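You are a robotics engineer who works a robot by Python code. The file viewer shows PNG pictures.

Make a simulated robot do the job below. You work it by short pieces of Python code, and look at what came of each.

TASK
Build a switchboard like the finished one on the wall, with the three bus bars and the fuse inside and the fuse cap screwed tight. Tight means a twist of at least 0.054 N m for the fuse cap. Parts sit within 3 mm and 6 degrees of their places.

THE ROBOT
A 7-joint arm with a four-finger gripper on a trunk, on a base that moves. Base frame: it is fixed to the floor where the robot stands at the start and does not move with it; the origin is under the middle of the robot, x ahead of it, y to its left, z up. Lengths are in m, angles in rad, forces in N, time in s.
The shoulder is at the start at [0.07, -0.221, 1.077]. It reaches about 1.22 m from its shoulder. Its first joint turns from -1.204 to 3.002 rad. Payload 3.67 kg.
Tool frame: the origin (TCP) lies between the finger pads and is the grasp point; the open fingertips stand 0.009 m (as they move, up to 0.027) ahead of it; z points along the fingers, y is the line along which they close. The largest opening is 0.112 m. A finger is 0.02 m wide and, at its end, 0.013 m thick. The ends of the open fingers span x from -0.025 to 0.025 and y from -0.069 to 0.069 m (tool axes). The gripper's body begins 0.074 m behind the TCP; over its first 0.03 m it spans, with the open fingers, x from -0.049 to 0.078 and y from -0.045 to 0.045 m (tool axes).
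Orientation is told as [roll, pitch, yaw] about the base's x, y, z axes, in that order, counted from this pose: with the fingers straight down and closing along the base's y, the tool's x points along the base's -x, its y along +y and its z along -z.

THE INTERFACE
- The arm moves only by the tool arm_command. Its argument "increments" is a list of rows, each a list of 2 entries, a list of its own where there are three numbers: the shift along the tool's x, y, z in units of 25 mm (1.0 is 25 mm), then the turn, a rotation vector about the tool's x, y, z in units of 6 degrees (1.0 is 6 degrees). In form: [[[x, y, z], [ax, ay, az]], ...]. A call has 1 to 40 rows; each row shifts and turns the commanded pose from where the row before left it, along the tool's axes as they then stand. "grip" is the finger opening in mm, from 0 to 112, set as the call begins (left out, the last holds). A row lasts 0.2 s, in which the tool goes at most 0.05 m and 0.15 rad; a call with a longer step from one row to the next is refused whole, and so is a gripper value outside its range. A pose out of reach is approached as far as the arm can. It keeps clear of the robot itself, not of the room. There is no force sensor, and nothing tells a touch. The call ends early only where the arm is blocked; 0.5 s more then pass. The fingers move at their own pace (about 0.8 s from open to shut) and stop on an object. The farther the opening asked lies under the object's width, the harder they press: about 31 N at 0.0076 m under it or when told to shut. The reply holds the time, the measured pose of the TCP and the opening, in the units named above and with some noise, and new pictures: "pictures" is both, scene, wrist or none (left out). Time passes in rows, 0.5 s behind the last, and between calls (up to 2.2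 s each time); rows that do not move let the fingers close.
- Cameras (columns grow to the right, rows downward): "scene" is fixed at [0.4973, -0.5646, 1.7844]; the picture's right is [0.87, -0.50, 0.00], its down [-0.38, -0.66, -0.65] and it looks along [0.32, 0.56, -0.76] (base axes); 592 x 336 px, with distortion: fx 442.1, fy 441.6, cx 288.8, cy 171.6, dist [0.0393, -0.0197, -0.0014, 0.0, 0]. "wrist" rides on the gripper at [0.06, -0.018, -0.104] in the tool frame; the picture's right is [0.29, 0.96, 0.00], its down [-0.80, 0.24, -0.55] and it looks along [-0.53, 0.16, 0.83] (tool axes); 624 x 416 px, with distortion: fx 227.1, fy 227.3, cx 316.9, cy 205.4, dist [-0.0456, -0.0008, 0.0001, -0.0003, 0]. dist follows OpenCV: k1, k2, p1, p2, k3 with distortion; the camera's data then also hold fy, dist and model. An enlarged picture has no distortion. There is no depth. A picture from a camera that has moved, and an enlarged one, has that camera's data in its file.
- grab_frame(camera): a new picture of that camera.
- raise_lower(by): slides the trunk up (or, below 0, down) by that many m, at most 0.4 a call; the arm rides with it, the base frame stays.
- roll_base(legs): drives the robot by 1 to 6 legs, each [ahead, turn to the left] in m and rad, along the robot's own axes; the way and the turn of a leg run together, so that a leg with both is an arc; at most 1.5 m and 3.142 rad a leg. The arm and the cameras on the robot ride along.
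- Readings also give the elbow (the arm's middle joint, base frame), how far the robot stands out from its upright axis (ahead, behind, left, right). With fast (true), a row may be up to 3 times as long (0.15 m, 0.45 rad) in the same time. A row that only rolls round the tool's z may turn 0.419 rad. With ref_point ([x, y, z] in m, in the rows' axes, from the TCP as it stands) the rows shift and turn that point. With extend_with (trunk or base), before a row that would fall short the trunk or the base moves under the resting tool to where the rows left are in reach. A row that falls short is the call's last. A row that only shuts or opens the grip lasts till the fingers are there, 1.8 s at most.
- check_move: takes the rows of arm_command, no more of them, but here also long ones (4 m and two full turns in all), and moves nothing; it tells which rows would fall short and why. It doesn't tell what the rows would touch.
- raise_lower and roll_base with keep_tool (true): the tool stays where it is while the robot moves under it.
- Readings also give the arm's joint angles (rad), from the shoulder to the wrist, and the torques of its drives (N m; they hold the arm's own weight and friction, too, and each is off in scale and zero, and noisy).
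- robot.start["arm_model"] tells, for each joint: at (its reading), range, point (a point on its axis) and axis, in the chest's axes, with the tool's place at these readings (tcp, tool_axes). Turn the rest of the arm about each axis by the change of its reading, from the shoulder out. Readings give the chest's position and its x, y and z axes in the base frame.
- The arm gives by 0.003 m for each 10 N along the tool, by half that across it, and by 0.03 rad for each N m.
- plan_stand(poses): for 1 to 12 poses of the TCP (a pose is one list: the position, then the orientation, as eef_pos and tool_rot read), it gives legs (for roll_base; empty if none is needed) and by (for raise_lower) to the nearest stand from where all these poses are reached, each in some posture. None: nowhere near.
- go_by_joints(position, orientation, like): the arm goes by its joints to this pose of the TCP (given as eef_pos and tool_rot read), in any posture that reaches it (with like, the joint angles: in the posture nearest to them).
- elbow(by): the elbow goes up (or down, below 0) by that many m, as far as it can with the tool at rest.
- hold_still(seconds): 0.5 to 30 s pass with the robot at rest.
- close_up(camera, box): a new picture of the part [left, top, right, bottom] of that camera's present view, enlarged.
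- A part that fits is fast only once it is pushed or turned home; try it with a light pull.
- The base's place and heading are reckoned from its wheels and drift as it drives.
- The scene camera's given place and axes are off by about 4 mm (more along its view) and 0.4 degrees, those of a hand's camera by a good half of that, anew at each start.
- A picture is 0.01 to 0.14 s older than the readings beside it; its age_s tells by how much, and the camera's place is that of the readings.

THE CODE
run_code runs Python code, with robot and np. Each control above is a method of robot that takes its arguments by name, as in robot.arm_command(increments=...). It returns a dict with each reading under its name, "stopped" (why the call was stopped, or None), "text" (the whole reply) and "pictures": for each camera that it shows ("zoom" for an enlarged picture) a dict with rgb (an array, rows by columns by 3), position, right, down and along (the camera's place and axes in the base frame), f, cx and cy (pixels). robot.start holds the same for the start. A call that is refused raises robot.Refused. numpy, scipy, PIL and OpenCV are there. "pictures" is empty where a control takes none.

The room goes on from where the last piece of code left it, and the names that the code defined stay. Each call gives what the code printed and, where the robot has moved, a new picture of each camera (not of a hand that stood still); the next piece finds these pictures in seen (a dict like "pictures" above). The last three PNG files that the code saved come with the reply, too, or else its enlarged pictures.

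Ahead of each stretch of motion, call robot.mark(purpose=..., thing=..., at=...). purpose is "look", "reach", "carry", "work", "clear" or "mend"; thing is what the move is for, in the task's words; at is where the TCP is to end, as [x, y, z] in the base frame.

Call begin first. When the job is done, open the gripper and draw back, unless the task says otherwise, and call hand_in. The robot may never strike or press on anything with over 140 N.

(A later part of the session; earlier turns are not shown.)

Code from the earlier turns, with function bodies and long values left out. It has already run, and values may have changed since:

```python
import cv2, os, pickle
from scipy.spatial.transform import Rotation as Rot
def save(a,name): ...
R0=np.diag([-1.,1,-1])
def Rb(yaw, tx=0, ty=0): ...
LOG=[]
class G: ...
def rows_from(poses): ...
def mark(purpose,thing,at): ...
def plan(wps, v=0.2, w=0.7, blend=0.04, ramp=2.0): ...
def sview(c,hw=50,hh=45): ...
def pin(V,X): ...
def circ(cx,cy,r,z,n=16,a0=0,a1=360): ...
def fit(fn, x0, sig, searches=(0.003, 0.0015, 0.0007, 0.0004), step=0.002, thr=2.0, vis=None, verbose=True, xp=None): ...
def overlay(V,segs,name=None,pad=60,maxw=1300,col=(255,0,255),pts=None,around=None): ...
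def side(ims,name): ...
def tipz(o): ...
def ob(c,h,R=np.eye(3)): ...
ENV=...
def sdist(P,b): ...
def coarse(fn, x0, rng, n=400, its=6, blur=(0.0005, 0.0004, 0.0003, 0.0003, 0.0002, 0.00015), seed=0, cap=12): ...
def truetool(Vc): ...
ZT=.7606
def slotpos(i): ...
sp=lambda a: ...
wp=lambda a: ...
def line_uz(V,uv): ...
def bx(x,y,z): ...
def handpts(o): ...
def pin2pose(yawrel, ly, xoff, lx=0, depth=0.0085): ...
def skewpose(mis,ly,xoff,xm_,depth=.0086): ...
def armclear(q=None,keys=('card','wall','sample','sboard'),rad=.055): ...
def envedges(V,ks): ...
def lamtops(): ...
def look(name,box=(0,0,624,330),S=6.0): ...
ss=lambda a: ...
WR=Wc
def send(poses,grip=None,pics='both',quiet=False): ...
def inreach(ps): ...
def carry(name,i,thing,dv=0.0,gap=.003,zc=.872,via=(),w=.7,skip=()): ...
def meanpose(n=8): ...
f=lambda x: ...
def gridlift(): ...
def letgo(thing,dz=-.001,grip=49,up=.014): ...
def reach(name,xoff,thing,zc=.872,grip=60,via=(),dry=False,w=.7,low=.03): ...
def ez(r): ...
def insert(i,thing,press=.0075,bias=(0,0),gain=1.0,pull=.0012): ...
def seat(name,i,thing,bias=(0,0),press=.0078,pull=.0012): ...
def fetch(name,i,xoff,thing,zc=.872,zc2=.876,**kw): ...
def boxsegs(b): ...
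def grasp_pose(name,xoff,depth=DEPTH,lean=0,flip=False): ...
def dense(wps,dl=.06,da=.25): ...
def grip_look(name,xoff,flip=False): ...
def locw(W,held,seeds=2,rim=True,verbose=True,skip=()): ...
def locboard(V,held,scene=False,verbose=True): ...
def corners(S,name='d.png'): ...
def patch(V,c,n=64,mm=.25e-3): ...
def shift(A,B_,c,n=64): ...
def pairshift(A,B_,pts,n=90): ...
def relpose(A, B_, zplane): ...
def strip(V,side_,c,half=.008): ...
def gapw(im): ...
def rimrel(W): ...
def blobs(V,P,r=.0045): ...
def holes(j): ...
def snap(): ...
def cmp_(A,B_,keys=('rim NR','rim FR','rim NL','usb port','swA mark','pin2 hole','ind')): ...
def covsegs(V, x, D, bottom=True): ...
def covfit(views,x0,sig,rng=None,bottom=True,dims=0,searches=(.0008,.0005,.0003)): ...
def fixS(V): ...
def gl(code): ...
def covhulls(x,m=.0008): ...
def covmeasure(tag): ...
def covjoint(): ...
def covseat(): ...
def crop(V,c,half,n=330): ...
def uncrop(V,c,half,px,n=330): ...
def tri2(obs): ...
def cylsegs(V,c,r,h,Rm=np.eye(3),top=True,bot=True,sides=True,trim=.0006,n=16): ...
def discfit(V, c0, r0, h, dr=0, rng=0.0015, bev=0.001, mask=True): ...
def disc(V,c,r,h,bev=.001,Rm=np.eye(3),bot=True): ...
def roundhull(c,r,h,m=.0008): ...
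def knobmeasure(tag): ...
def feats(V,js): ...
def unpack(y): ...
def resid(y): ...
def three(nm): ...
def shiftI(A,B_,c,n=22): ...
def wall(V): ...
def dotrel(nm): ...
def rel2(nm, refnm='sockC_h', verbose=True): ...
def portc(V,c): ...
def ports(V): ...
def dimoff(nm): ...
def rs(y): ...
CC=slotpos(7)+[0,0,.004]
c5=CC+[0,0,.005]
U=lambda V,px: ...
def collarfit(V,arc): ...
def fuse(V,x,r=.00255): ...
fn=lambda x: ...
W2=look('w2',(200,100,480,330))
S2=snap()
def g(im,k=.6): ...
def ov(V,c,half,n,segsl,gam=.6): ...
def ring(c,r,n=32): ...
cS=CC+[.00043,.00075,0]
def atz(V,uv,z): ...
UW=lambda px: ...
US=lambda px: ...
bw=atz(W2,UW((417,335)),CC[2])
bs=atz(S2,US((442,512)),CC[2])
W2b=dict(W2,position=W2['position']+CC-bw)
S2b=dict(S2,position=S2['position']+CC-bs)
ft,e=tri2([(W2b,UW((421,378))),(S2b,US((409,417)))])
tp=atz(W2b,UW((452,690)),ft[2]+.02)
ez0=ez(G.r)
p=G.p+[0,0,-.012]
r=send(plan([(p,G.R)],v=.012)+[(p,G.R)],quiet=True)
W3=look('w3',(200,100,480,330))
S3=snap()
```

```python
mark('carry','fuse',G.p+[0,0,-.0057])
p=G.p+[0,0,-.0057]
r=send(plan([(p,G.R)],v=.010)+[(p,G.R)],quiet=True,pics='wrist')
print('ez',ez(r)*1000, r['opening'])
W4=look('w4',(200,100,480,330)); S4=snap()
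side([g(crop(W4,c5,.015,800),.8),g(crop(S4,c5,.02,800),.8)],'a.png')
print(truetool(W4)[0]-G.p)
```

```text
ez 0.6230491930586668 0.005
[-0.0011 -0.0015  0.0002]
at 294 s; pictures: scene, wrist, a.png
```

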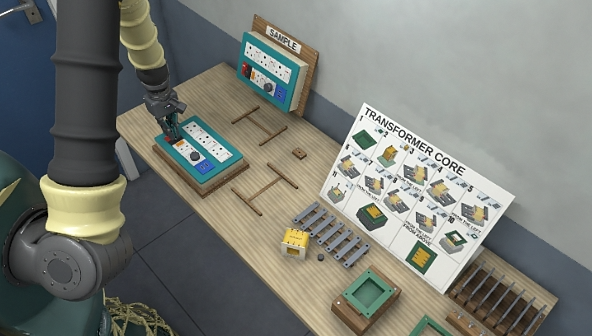

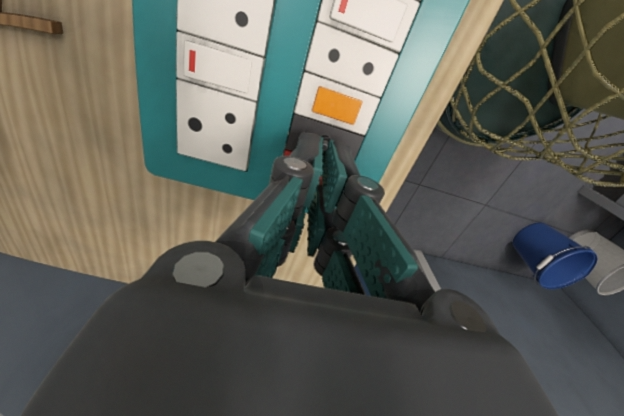

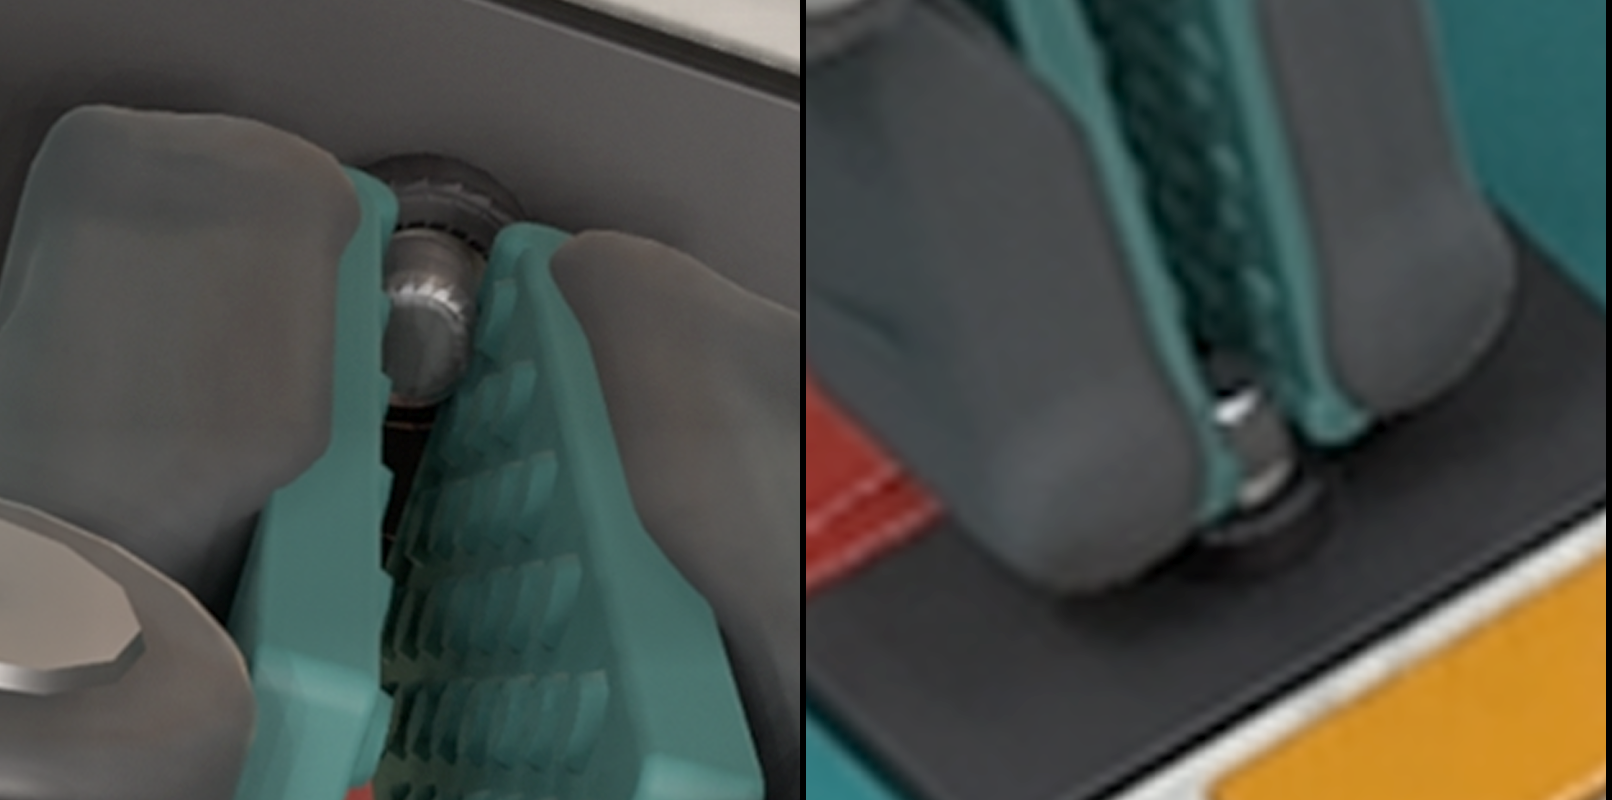

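```python
letgo('fuse',dz=0,grip=18,up=.008)
W5=look('w5',(200,80,480,300)); S5=snap()
side([g(crop(W5,CC,.012,800),.7),g(crop(S5,CC,.014,800),.7)],'a.png')
print(G.r['opening'],G.p)
```

```text
0.0179 [0.7523 0.2797 0.8548]
at 296 s; pictures: scene, wrist, a.png
```

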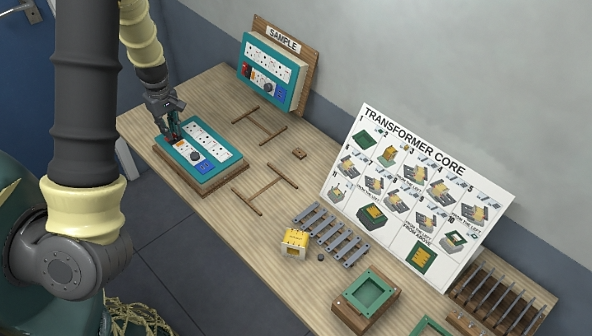

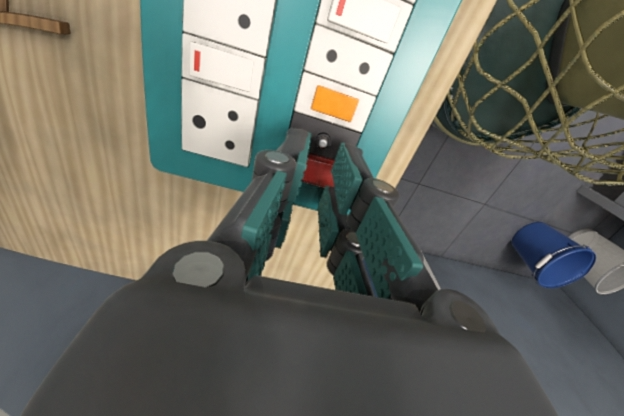

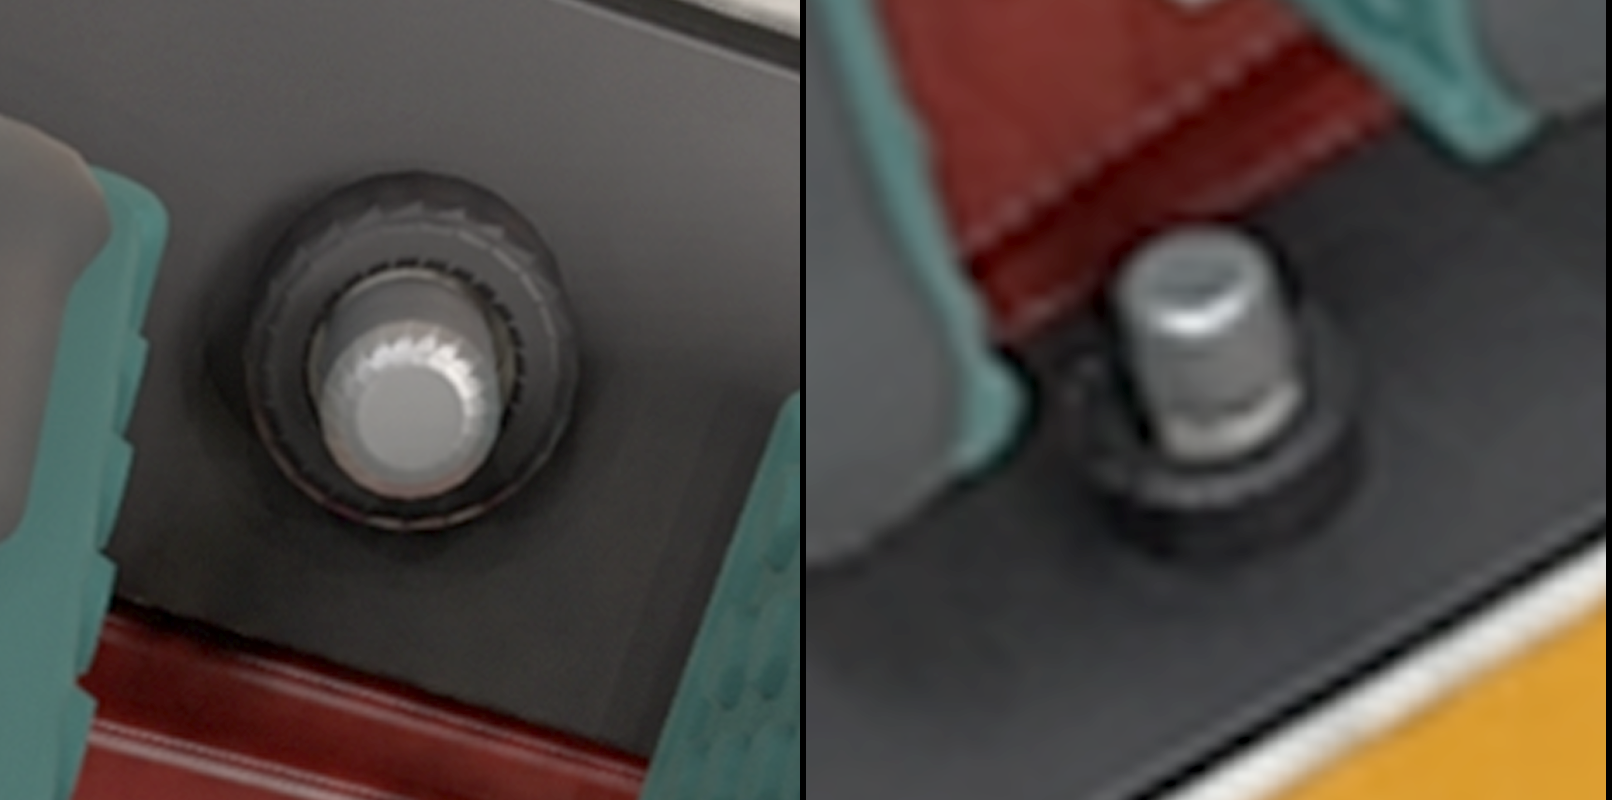

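```python
UW=lambda px:uncrop(W5,CC,.012,px,800); US=lambda px:uncrop(S5,CC,.014,px,800)
bw=atz(W5,UW((413,368)),CC[2]); bs=atz(S5,US((416,392)),CC[2]); print((bw-CC)*1000,(bs-CC)*1000)
W5b=dict(W5,position=W5['position']+CC-bw); S5b=dict(S5,position=S5['position']+[-.00043-.0002,-.00075+.0001,0])
tp,e=tri2([(W5b,UW((410,418))),(S5b,US((390,272)))]); print('top-bore',(tp-CC)*1000,e)
for h in (.005,):
    L=lambda:[(ring(CC,.0031),(255,0,255)),(ring(CC,.0049),(255,0,255)),(ring(CC-[0,0,.004],.005),(255,0,255)),(ring(CC+[0,0,h],.0016),(0,255,0)),(ring(CC+[0,0,h-.001],.0026),(0,255,0))]
    side([ov(W5b,CC,.010,800,L()),ov(S5b,CC,.012,800,L())],'a.png')
```

```text
[-0.1068 -1.0413  0.    ] [ 0.5595 -0.2228  0.    ]
top-bore [ 0.3656 -0.2381  5.2256] [0.14, 0.14]
at 296 s; pictures: a.png
```

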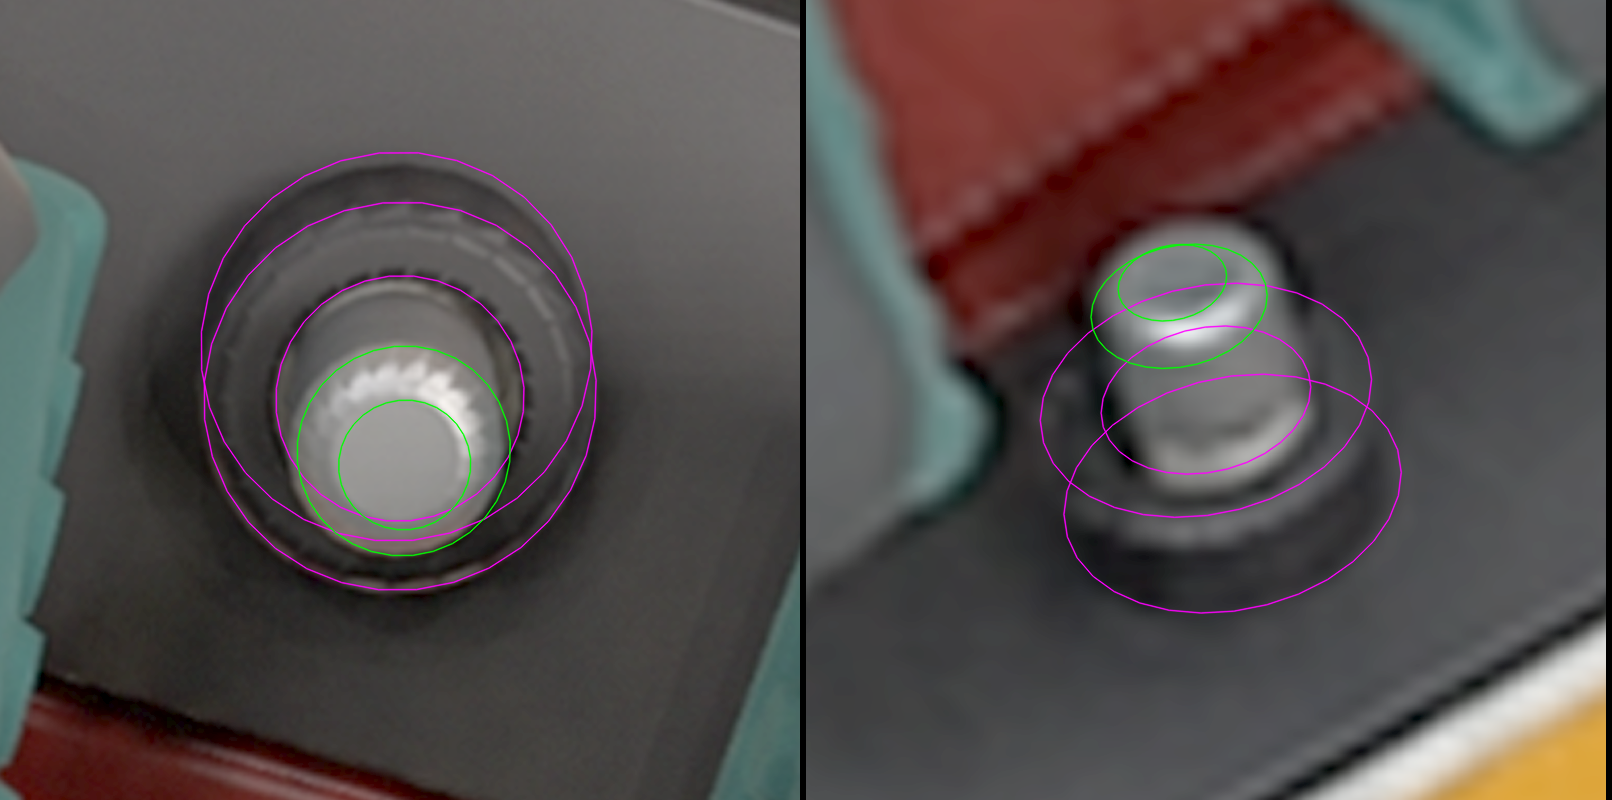

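```python
pa=np.array([CC[0]+.0012,CC[1]+.015+.0004,G.p[2]]); pz=pa.copy(); pz[2]=0.8502-.0073
mark('work','fuse',pz)
send([(G.p*.5+pa*.5,G.R),(pa,G.R)],grip=0,pics='none',quiet=True)
print(G.r['opening'])
r=send(plan([(pz,G.R)],v=.014)+[(pz,G.R)],quiet=True,pics='wrist')
print('ez',ez(r)*1000, r['opening'])
W6=look('w6',(200,80,480,300)); S6b=snap()
side([g(crop(W6,CC,.02,800),.7),g(crop(S6b,CC,.02,800),.7)],'a.png')
```

```text
0.0001
ez 6.81107409191406 0.0001
at 298 s; pictures: scene, wrist, a.png
```

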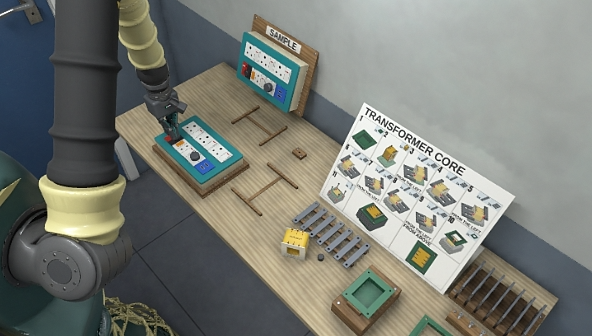

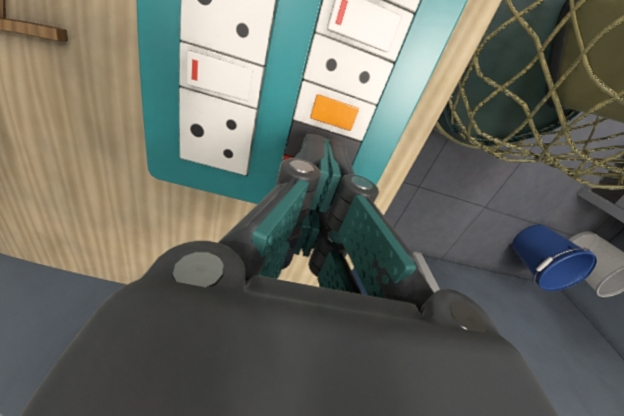

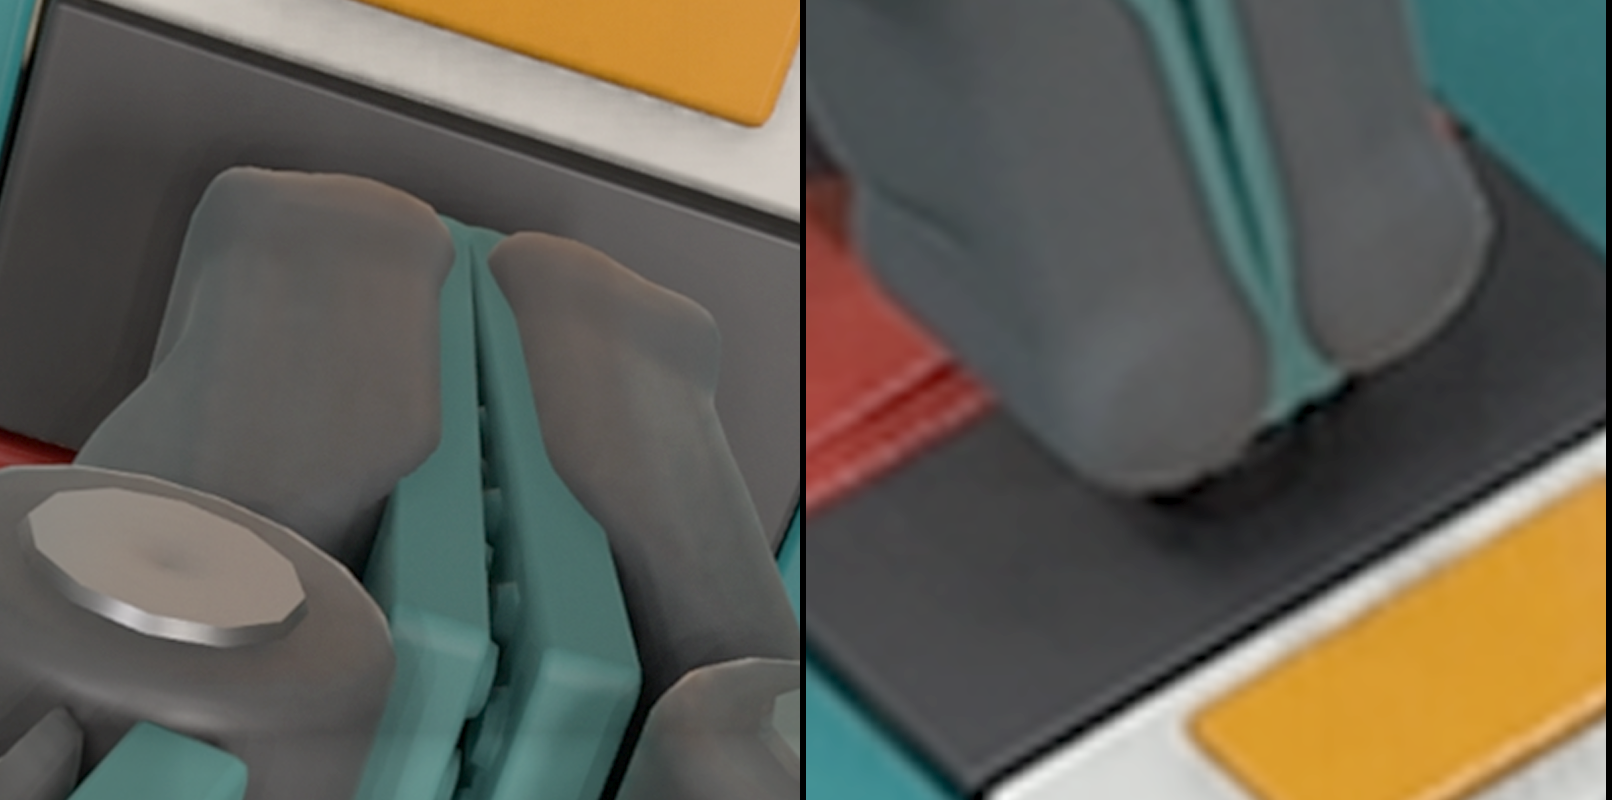

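```python
print({k:v for k,v in G.r.items() if k not in('pictures','text')})
print(G.r['text'])
for k,b in ENV.items():
    if abs(b[0][1]+.31)<.2: print(k,[np.round(x,4) for x in b[:2]],np.round(b[2],3).tolist() if len(b)>2 else '')
cp=np.array([.793,-.313,.7735]); Sc=fixS(sview(cp,40,34))
side([g(crop(WR,cp,.07,800),.8),g(crop(Sc,cp,.07,800),.8)],'a.png')
side([g(crop(WR,cp,.02,800),.6),g(crop(Sc,cp,.02,800),.6)],'b.png')
print(WR['position'])
```

```text
{'stopped': None, 'clock': 298.0, 'eef_pos': [0.6648, 0.4466, 0.8506], 'tool_rot': [-0.006, 0.01, 1.813], 'opening': 0.0001, 'joint angles': [2.538, -0.021, 0.265, 2.105, -0.323, -0.469, -0.485], 'joint torques': [29.46, 0.74, 1.23, -3.88, 0.31, 0.46, 0.0], 'elbow': [0.5904, 0.2157, 1.4872], "joints allow a turn about the tool's z of": [1.396, -3.316], 'trunk travel left (down, up)': [-0.526, 0.314], 'robot x, y, heading': [0.1701, 0.071, 0.802], 'stands out': [0.683, 0.28, 0.3, 0.3], 'chest position': [0.169, 0.0702, 1.076], 'chest axes': [[0.6945, 0.7195, 0.0008], [-0.7195, 0.6945, 0.0], [-0.0005, -0.0006, 1.0]]}
clock: 298.0
eef_pos: [0.6648, 0.4466, 0.8506]
tool_rot: [-0.006, 0.01, 1.813]
opening: 0.0001
joint angles: [2.538, -0.021, 0.265, 2.105, -0.323, -0.469, -0.485]
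joint torques: [29.46, 0.74, 1.23, -3.88, 0.31, 0.46, 0.0]
elbow: [0.5904, 0.2157, 1.4872]
joints allow a turn about the tool's z of: [1.396, -3.316]
trunk travel left (down, up): [-0.526, 0.314]
robot x, y, heading: [0.1701, 0.071, 0.802]
stands out: [0.683, 0.28, 0.3, 0.3]
chest position: [0.169, 0.0702, 1.076]
chest axes: [[0.6945, 0.7195, 0.0008], [-0.7195, 0.6945, 0.0], [-0.0005, -0.0006, 1.0]]
table [array([ 0.895, -0.13 ,  0.71 ]), array([0.245, 0.66 , 0.05 ])] [[1.0, 0.0, 0.0], [0.0, 1.0, 0.0], [0.0, 0.0, 1.0]]
card [array([ 1.0186, -0.371 ,  0.8947]), array([0.002 , 0.2115, 0.153 ])] [[0.864, 0.0, 0.503], [0.0, 1.0, 0.0], [-0.503, 0.0, 0.864]]
cardfoot [array([ 1.036, -0.371,  0.762]), array([0.095 , 0.2115, 0.002 ])] [[1.0, 0.0, 0.0], [0.0, 1.0, 0.0], [0.0, 0.0, 1.0]]
block [array([ 0.7875, -0.466 ,  0.781 ]), array([0.0727, 0.046 , 0.0212])] [[1.0, 0.0, 0.0], [0.0, 1.0, 0.0], [0.0, 0.0, 1.0]]
bobbin [array([ 0.771 , -0.2445,  0.79  ]), array([0.025, 0.032, 0.031])] [[0.848, -0.53, 0.0], [0.53, 0.848, 0.0], [0.0, 0.0, 1.0]]
ilams [array([ 0.8665, -0.281 ,  0.7685]), array([0.048, 0.103, 0.008])] [[1.0, 0.0, 0.0], [0.0, 1.0, 0.0], [0.0, 0.0, 1.0]]
shell [array([ 0.7905, -0.466 ,  0.81  ]), array([0.049 , 0.0402, 0.0105])] [[1.0, 0.0, 0.0], [0.0, 1.0, 0.0], [0.0, 0.0, 1.0]]
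cap [array([ 0.793, -0.313,  0.768]), array([0.009, 0.009, 0.008])] [[1.0, 0.0, 0.0], [0.0, 1.0, 0.0], [0.0, 0.0, 1.0]]
[ 0.7477 -0.368   0.9323]
at 298 s; pictures: a.png, b.png
```

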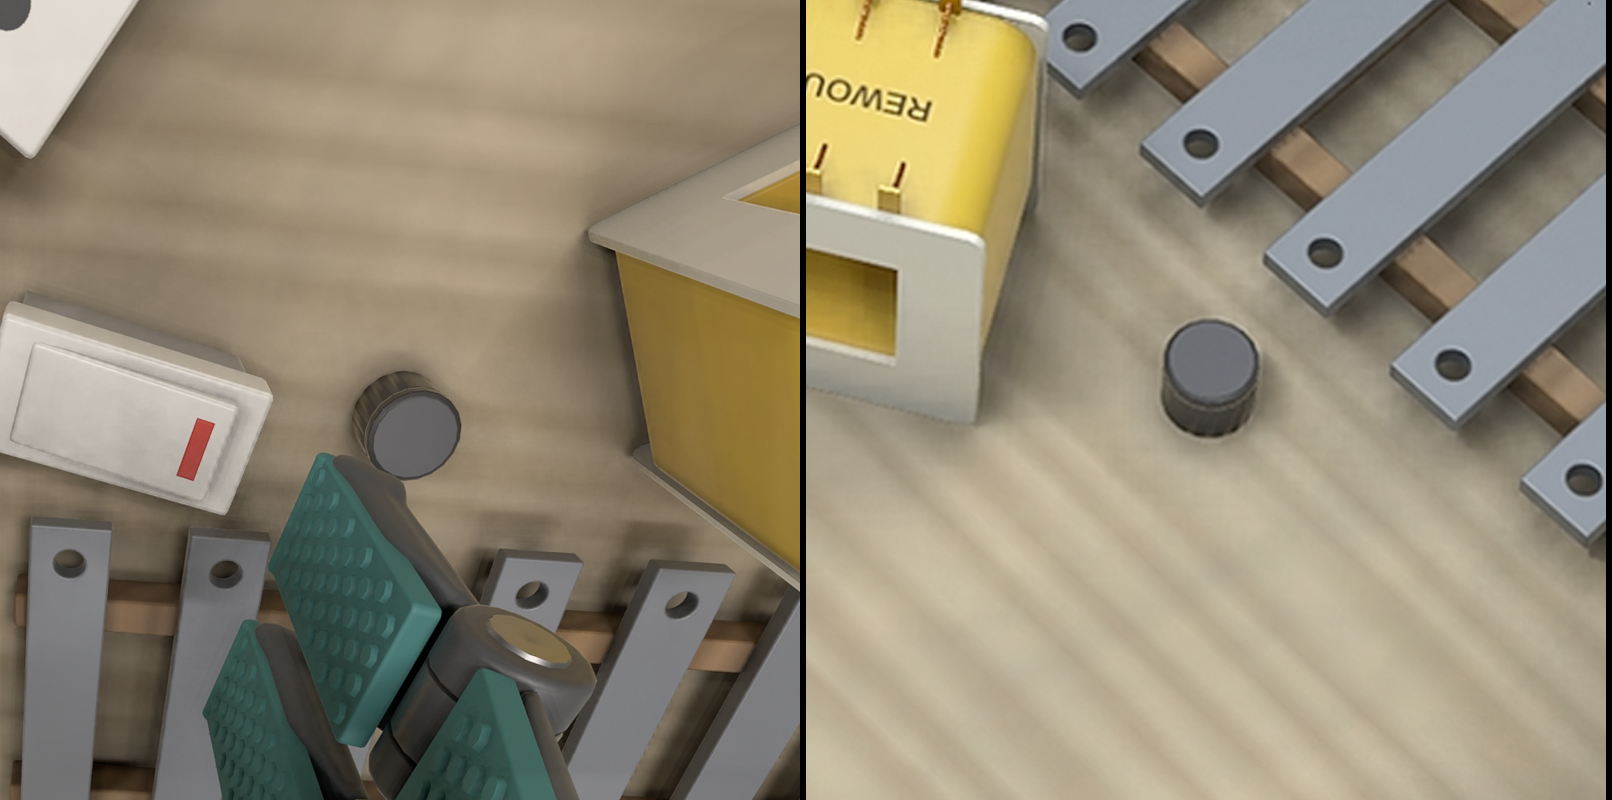

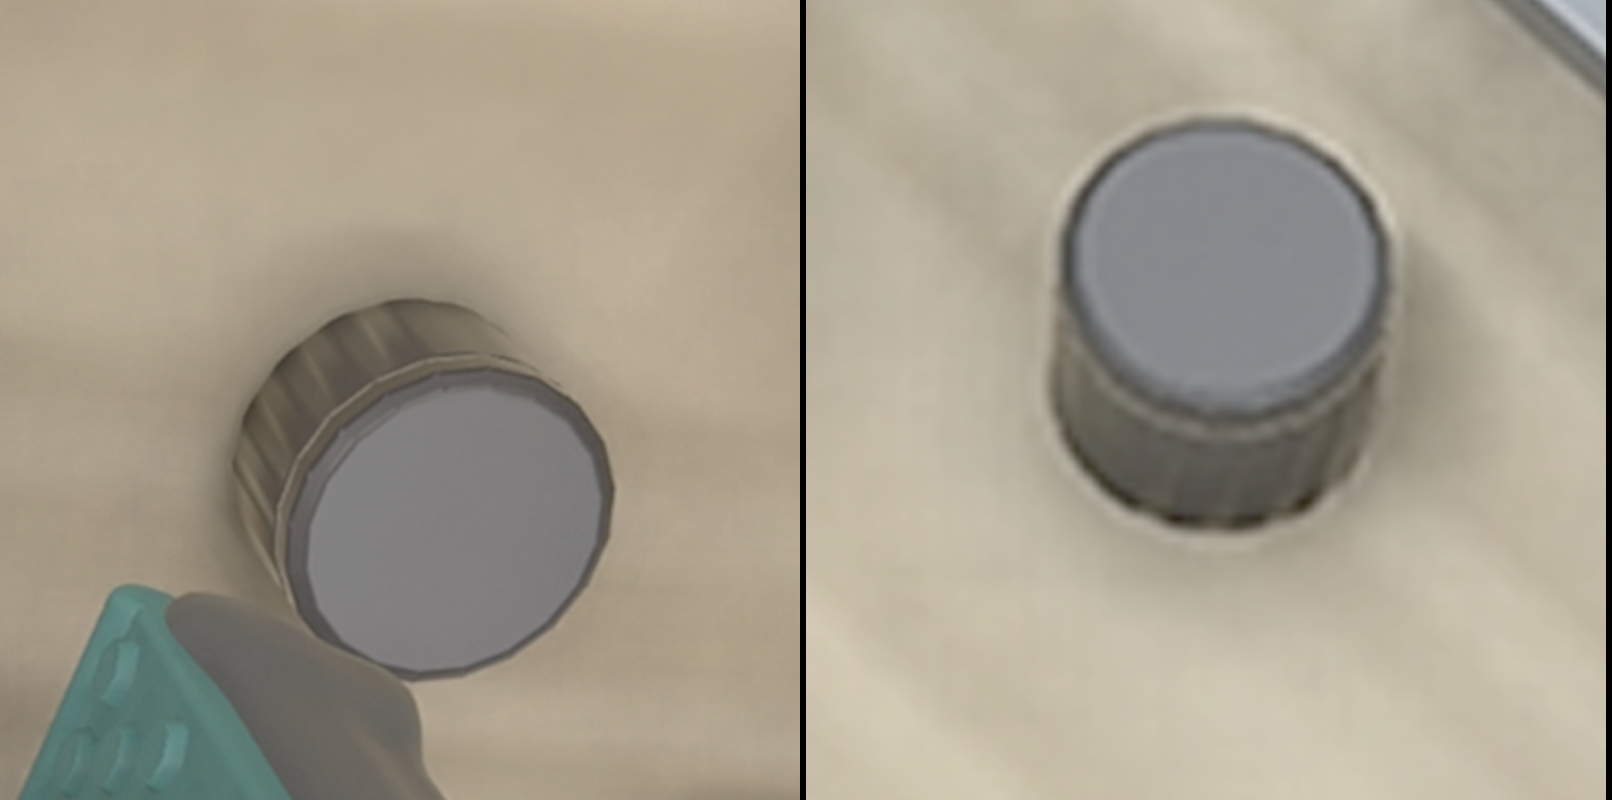

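```python
f=lambda x:[(Sc,disc(Sc,x[:3],x[3],x[2]-ZT))]
x=fit(f,[.793,-.313,.7735,.0085],[.002,.002,.002,.001],searches=(.002,.001,.0005),step=.001); print(x, x[2]-ZT); capS=x.copy()
f=lambda x:[(WR,disc(WR,x[:3],x[3],x[2]-ZT))]
x=coarse(f,np.r_[capS[:3],.0085],[.003,.003,.0005,.0003],seed=0,n=800)
x=fit(f,x,[.002,.002,.001,.001],searches=(.0006,.0004),step=.001); print(x, x[2]-ZT); capW=x.copy()
a=overlay(Sc,disc(Sc,capS[:3],capS[3],capS[2]-ZT),pad=30,maxw=600); b=overlay(WR,disc(WR,capW[:3],capW[3],capW[2]-ZT),pad=30,maxw=600)
side([a,b],'a.png')
z=robot.close_up(camera='scene',box=[236,55,286,97])['pictures']['zoom']['rgb']; save(cv2.resize(g(z,.7).astype(np.uint8),None,fx=2.5,fy=2.5,interpolation=cv2.INTER_CUBIC),'b.png'); print(z.shape)
T=[]
for i in range(20):
    r=robot.grab_frame(camera='scene'); T.append(r.get('joint torques',[np.nan]*7))
print(r.keys()); print(np.mean(T,0),np.std(T,0))
print([l[2]['joint torques'][6] for l in LOG[-40:]])
```

```text
n [42] med px [0.58]
[ 0.7944 -0.3122  0.7743  0.0079] 0.013656904436774586
  n [47] med px [0.62]
[ 0.7994 -0.3087  0.7744  0.0081] 0.013813984535108625
(335, 592, 3)
dict_keys(['stopped', 'text', 'taken', 'pictures'])
[nan nan nan nan nan nan nan] [nan nan nan nan nan nan nan]
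[0.0, -0.01, -0.06, -0.05, -0.09, -0.02, -0.05, -0.01, -0.13, -0.13, -0.1, -0.03, -0.04, 0.05, -0.01, -0.03, 0.04, -0.15, -0.08, -0.1, -0.08, -0.03, -0.03, -0.06, -0.01, -0.02, -0.03, -0.13, -0.01, -0.11, -0.08, 0.0, -0.04, -0.06, 0.01, -0.05, -0.03, -0.08, -0.07, 0.0]
at 298 s; pictures: a.png, b.png
```

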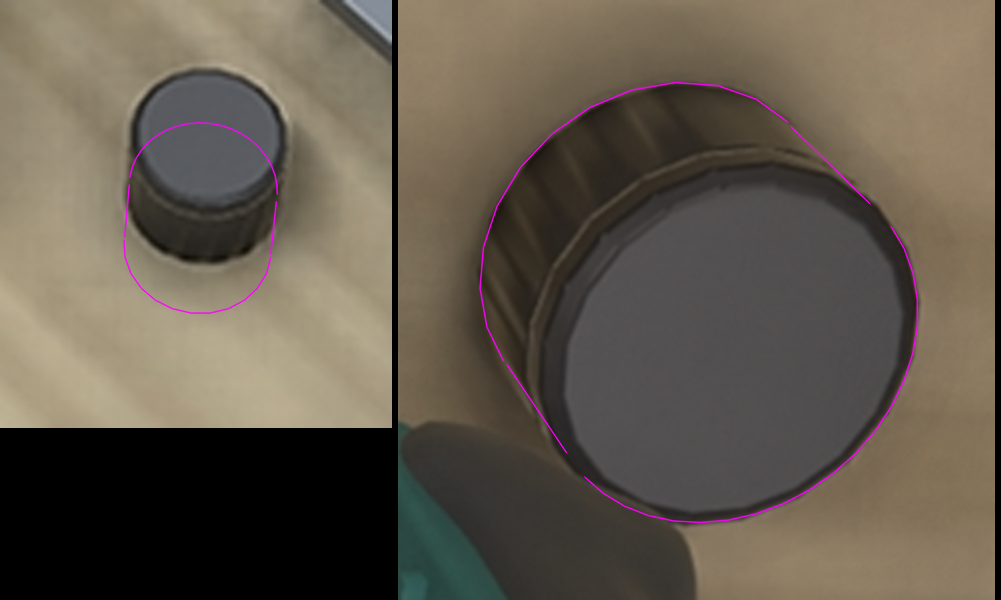

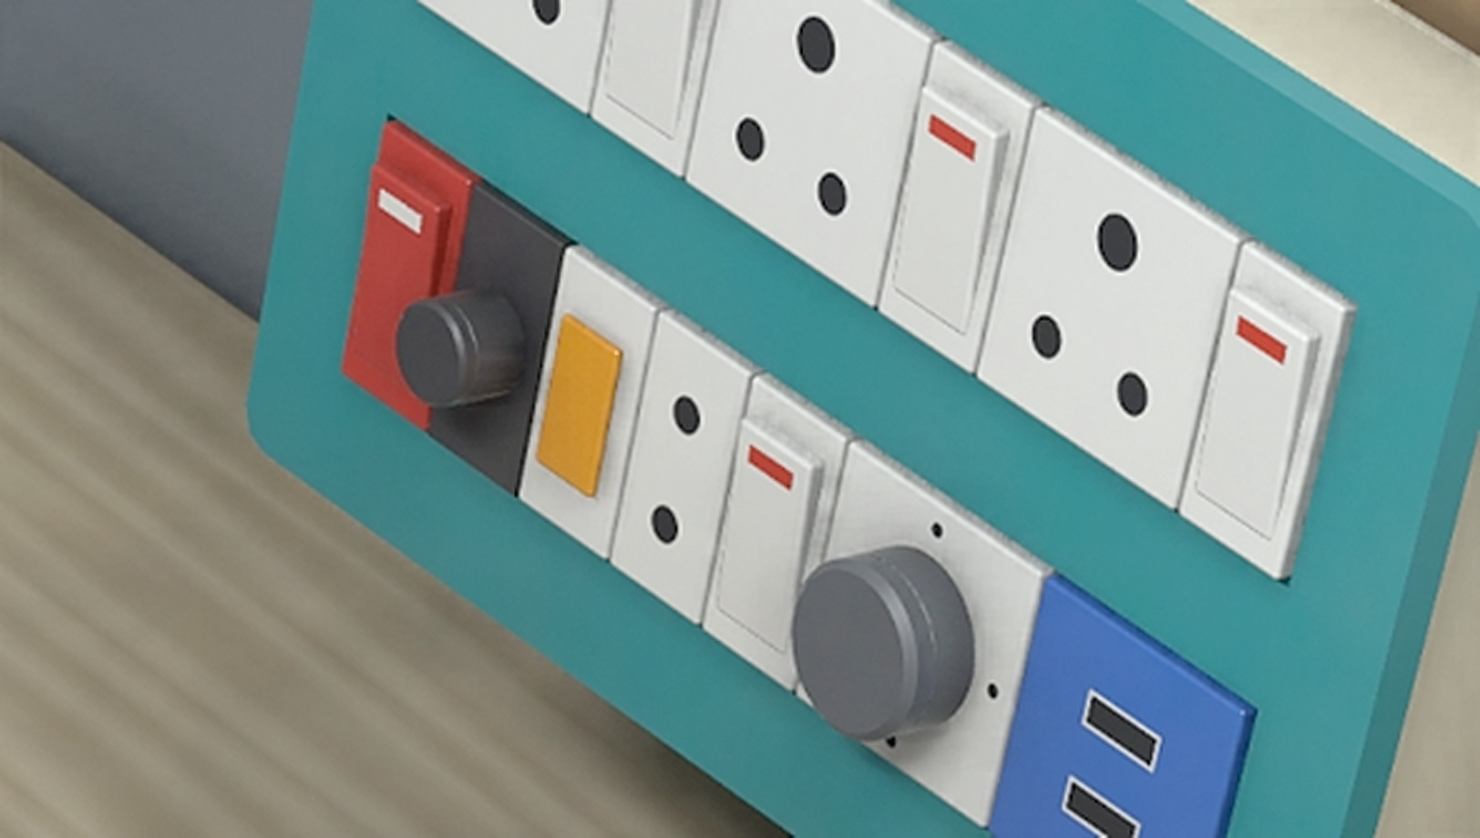

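```python
f=lambda x:[(Sc,disc(Sc,x[:3],x[3],x[2]-ZT))]
x=coarse(f,capW,[.003,.003,.0003,.0002],seed=0,n=1500)
x=fit(f,x,[.002,.002,.001,.0005],searches=(.0008,.0005),step=.001); print(x, x[2]-ZT); capS=x.copy()
UWr=lambda px:uncrop(WR,cp,.07,px,800); USc=lambda px:uncrop(Sc,cp,.07,px,800)
Sc2=dict(Sc,position=Sc['position']+np.r_[capW[:2]-capS[:2],0])
side([g(crop(WR,cp+[.03,0,0],.05,800),.8),g(crop(Sc2,cp+[.03,0,0],.05,800),.8)],'a.png')
for nm,pw,ps in [('hole A',(531,594),(1201-806,143)),('hole B',(681,604),(1080-806,37)),('hole D',(226,572),(1452-806,364)),('hole E',(68,562),(1584-806,481)),
                 ('A end1',(499,551),(1201-806,193)),('A end2',(581,556),(1142-806,149)),('D end1',(189,529),(1455-806,414)),('D end2',(269,534),(1391-806,369))]:
    X,e=tri2([(WR,UWr(pw)),(Sc2,uncrop(Sc,cp,.07,ps,800))]); print(nm,np.round(X,4),e)
```

```text
n [66] med px [0.08]
[ 0.7994 -0.3082  0.7742  0.0083] 0.013600981406621804
hole A [ 0.8304 -0.2764  0.7719] [0.17, 0.2]
hole B [ 0.8303 -0.2458  0.7725] [0.21, 0.24]
hole D [ 0.8301 -0.338   0.7713] [0.2, 0.24]
hole E [ 0.8296 -0.3694  0.7719] [0.04, 0.08]
A end1 [ 0.8283 -0.2787  0.7587] [0.86, 0.9]
A end2 [ 0.8203 -0.2711  0.7748] [0.34, 0.37]
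D end1 [ 0.8187 -0.3475  0.7791] [1.0, 1.03]
D end2 [ 0.8227 -0.3303  0.7687] [0.34, 0.37]
at 298 s; pictures: a.png
```

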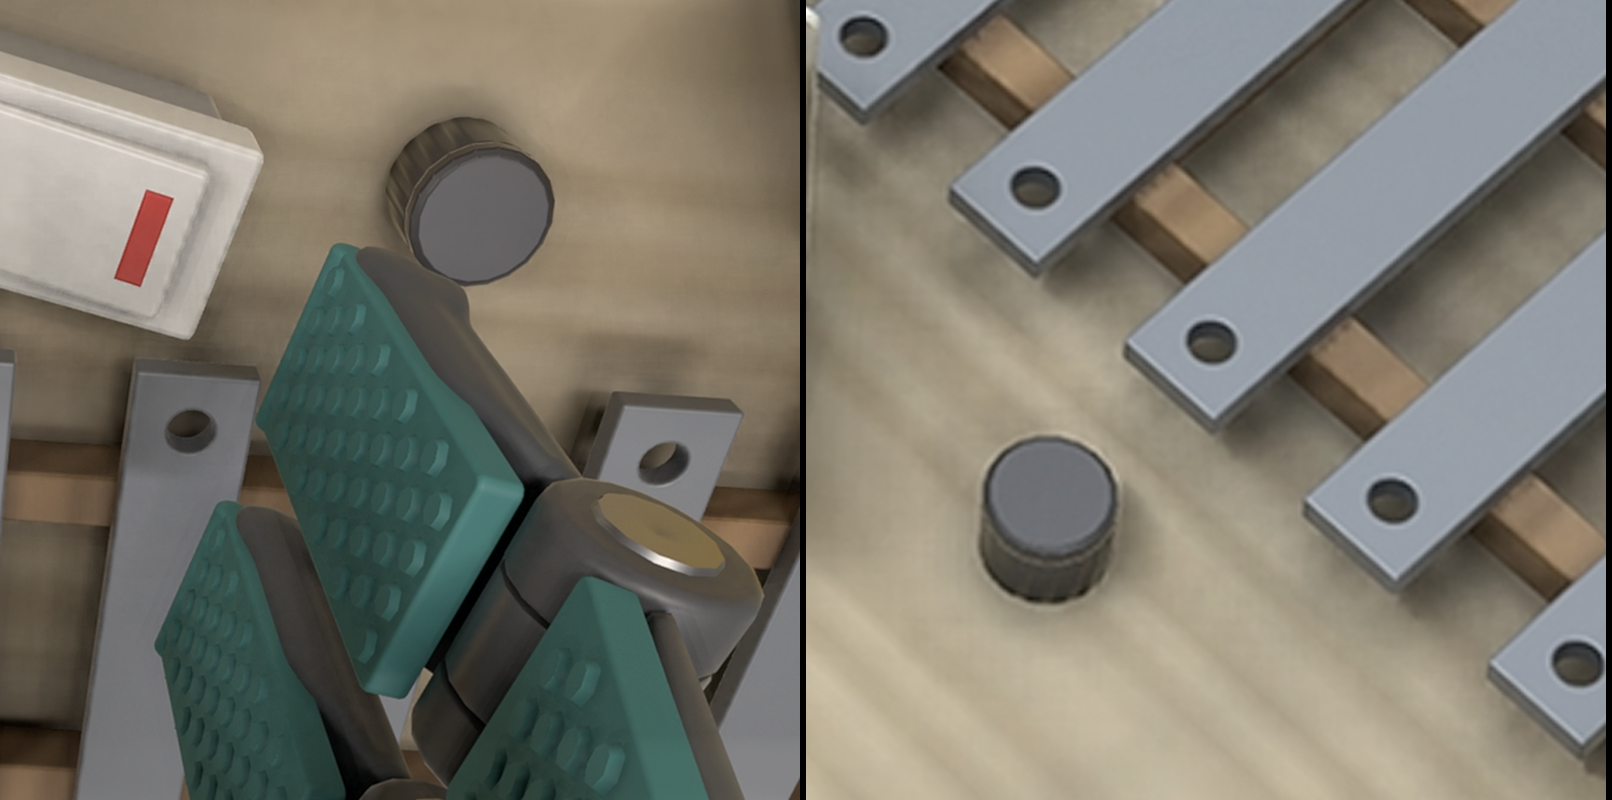

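```python
A=atz(WR,UWr((589,236)),ZT); B=atz(WR,UWr((633,455)),ZT); A2=atz(Sc2,USc((976-806,421)),ZT); print(A,B,A2)
# height of near flange corner from scene
best=min(((np.linalg.norm(pin(Sc,np.array([[*atz(Sc,USc((976-806,421)),ZT)[:2],z]]))[0][0]-USc((984-806,233))),z) for z in np.arange(.79,.84,.0005))); print(best)
bc=np.array([.771,-.2445,.79]); Sb=fixS(sview(bc,45,40)); Sb2=dict(Sb,position=Sb['position']+np.r_[capW[:2]-capS[:2],0])
def boxsegs(b):
    c,h,Rm=b[0],b[1],b[2]; P=np.array([[sx,sy,sz] for sx in(-1,1) for sy in(-1,1) for sz in(-1,1)])*h@np.array(Rm).T+c
    return [[P[i],P[j]] for i in range(8) for j in range(i) if bin(i^j).count('1')==1]
side([ov(Sb2,bc,.06,800,[(boxsegs(ENV['bobbin']),(255,0,255))],.9),ov(WR,bc,.07,800,[(boxsegs(ENV['bobbin']),(255,0,255))],.9)],'a.png')
```

```text
[ 0.7666 -0.283   0.7606] [ 0.8043 -0.2601  0.7606] [ 0.7661 -0.2839  0.7606]
(np.float64(0.20275138810008597), np.float64(0.8254999999999961))
at 298 s; pictures: a.png
```

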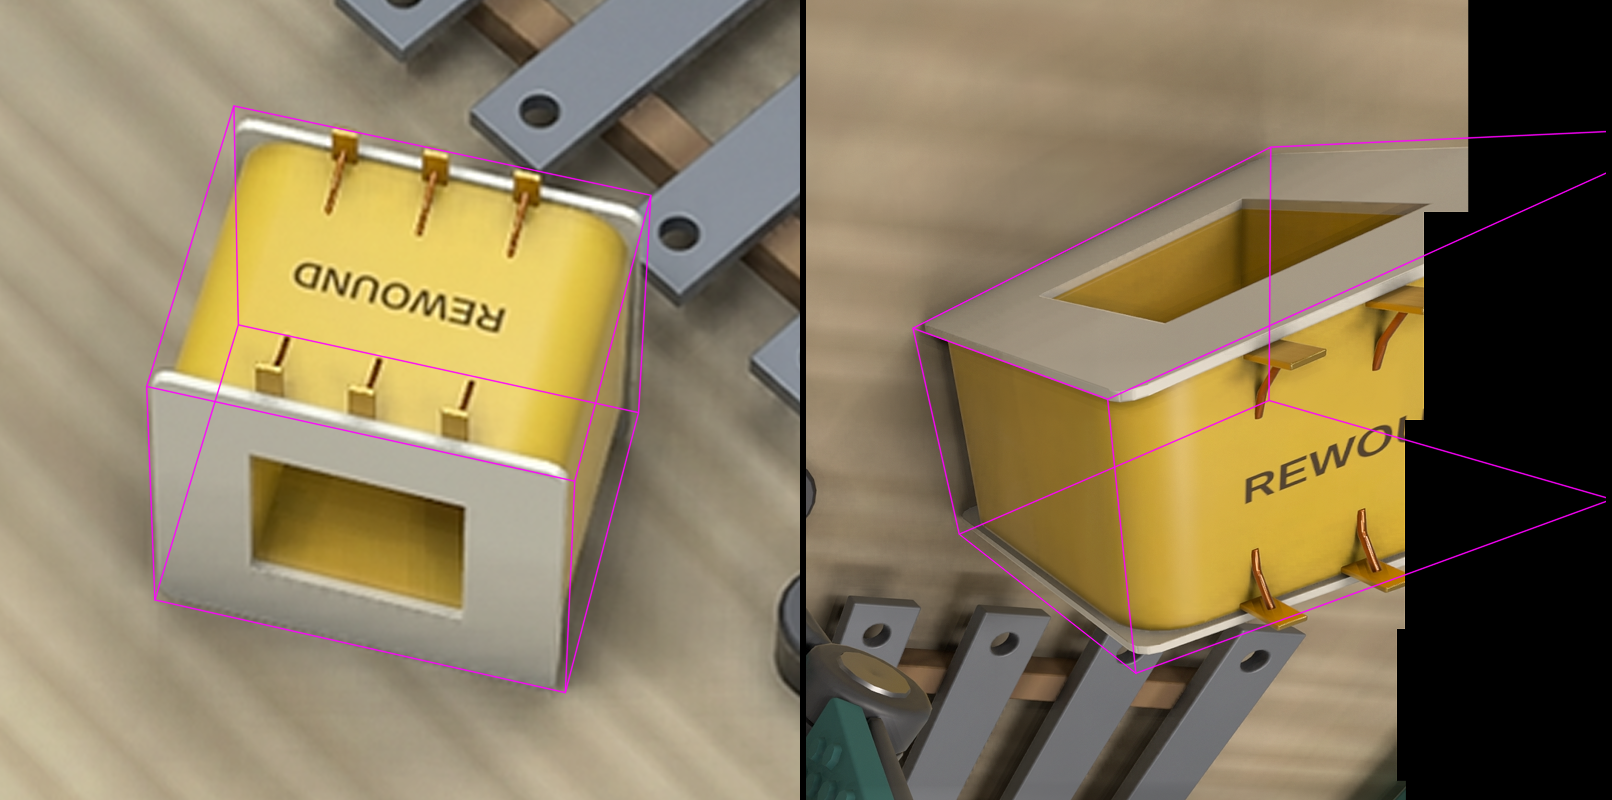

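```python
ENV.pop('ilams',None)
for k,vv in enumerate(np.arange(-.3694,-.18,.0308)): ENV['lam%d'%k]=ob([.8222+.045,vv,.7665],[.045,.0081,.0056])
ENV['lamrail']=ob([.842,-.281,.7645],[.004,.103,.0045])
ENV['lugs']=ob(np.array([.771,-.2445,.8255]),[.024,.017,.005],ENV['bobbin'][2])
CAP=np.array([.7994,-.3085,.7743]); ENV['cap']=ob([*CAP[:2],.7675],[.0082,.0082,.007])
def mind(p,R,o,names):
    P=handpts(o)@R.T+p; return {n:float(sdist(P,ENV[n]).min()) for n in names}
nm=[k for k in ENV if k.startswith('lam')]+['bobbin','lugs','card','shell','block']
for yaw in range(-30,200,10):
    R=Rb(yaw); out=[]
    for o in(.020,.013):
        p=np.r_[CAP[:2],.7680+tipz(.013)+.0018]; d=mind(p,R,o,nm)
        out.append((round(min(v for k,v in d.items() if k.startswith('lam'))*1000,1),round(min(d['bobbin'],d['lugs'])*1000,1),round(d['card']*1000)))
    print(yaw,out)
```

```text
-30 [(-4.6, -0.9, 107), (-4.1, 0.8, 109)]
-20 [(-4.6, -3.2, 109), (-4.1, -1.0, 110)]
-10 [(-3.3, -4.2, 112), (-3.4, -1.6, 112)]
0 [(-1.5, -4.0, 116), (-2.2, -1.0, 116)]
10 [(-1.9, -2.5, 112), (-2.9, 0.7, 112)]
20 [(-4.1, 0.9, 109), (-4.1, 4.4, 110)]
30 [(-4.6, 4.3, 107), (-4.1, 7.8, 109)]
40 [(-4.6, 1.5, 106), (-4.1, 5.0, 109)]
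50 [(-4.6, -1.6, 107), (-4.1, 1.7, 109)]
60 [(-4.6, -3.6, 108), (-2.9, -0.5, 111)]
70 [(-3.3, -4.3, 110), (-1.1, -1.5, 113)]
80 [(-1.8, -3.7, 113), (1.1, -1.4, 117)]
90 [(-0.7, -1.5, 117), (2.8, -0.1, 121)]
100 [(-1.8, 3.1, 113), (0.9, 2.9, 117)]
110 [(-3.3, 7.4, 110), (-0.1, 7.4, 113)]
120 [(-4.6, 10.8, 108), (-2.0, 10.8, 111)]
130 [(-4.6, 7.1, 107), (-4.1, 7.5, 109)]
140 [(-4.6, 2.6, 106), (-4.1, 3.6, 109)]
150 [(-4.6, -0.9, 107), (-4.1, 0.8, 109)]
160 [(-4.6, -3.2, 109), (-4.1, -1.0, 109)]
170 [(-3.3, -4.2, 111), (-3.4, -1.6, 111)]
180 [(-1.5, -4.0, 116), (-2.2, -1.0, 116)]
190 [(-1.9, -2.5, 112), (-2.9, 0.7, 112)]
at 298 s; pictures: none, as the robot has not moved
```

```python
am=robot.start['arm_model']; print(am if not isinstance(am,dict) else {k:(v if k!='joints' else [(j['at'],j['range']) for j in v]) for k,v in am.items()})
pc=np.r_[CC[:2],.86]
for sgn in(1,-1):
    ps=[(pc,Rb(90))]+[(pc,Rb(90+sgn*a)) for a in range(10,331,10)]
    t=robot.check_move(increments=rows_from(ps))['text']; print(sgn,t[:700],'\n')
print([(round(np.degrees(Rot.from_matrix(l[1]@R0.T).as_rotvec()[2])),l[2]['joint angles'][6],l[2]["joints allow a turn about the tool's z of"]) for l in LOG[::12]])
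```

```text
{'at': [2.8407, -0.1672, 0.81821, 1.90136, -0.13579, -0.91839, 0.90809], 'range': [[-1.15192, 2.96706], [-0.40143, 2.56563], [-2.56563, 2.56563], [0.03491, 2.51327], [-2.86234, 2.86234], [-2.00713, 2.00713], [-3.00197, 3.00197]], 'point': [[0.0699, -0.1361, 0.0001], [0.0699, -0.2214, 0.0001], [0.1154, -0.1954, 0.147], [0.2443, -0.1085, 0.4782], [0.3368, 0.0021, 0.4137], [0.4963, 0.2066, 0.2156], [0.4963, 0.2066, 0.1606]], 'axis': [[0.0, -1.0, 0.0001], [0.9551, 0.0, -0.2963], [0.2921, 0.1666, 0.9418], [-0.7309, 0.674, 0.1075], [0.4887, 0.6267, -0.607], [0.7887, -0.6148, 0.0001], [0.0002, 0.0, -1.0]], 'slides': [False, False, False, False, False, False, False], 'tcp': [0.4964, 0.2066, -0.0059], 'tool_axes': [[-1.0, -0.0005, -0.0002], [-0.0005, 1.0, 0.0], [0.0002, 0.0, -1.0]]}
1 would fall short: row 21, 22, 23, 24, 25, 26, 27, 28, 29, 30, 31, 32, 33, 34 (row 21: joint 7 at its end (1 is at the shoulder); short by 0.0 m and 0.14 rad; another posture of the arm reaches the last pose; with extend_with the robot looks for a place from which the rows are in reach) 

-1 would fall short: row 25, 26, 27, 28, 29, 30, 31, 32, 33, 34 (row 25: the arm would meet the robot's body; short by 0.0 m and 0.07 rad; another posture of the arm reaches the last pose; with extend_with the robot looks for a place from which the rows are in reach) 

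[(-83, 2.021, [1.222, -5.76]), (-90, 2.021, [0.873, -6.283]), (0, 1.07, [3.316, -4.538]), (-90, 2.433, [1.571, -6.109]), (-91, 2.464, [1.396, -6.109]), (-71, 2.363, [0.873, -5.76]), (120, -1.902, [1.047, -2.618]), (-105, 2.398, [0.175, -6.283]), (-90, 2.121, [1.571, -6.283]), (-90, 2.555, [0.873, -6.283]), (-91, 2.571, [0.873, -6.283]), (-35, -0.012, [4.189, -3.316]), (90, -0.545, [1.571, -3.142]), (90, -0.592, [2.269, -3.142]), (0, 0.34, [0.698, -4.712]), (90, -0.489, [1.396, -3.316])]
at 298 s; pictures: scene, wrist
```

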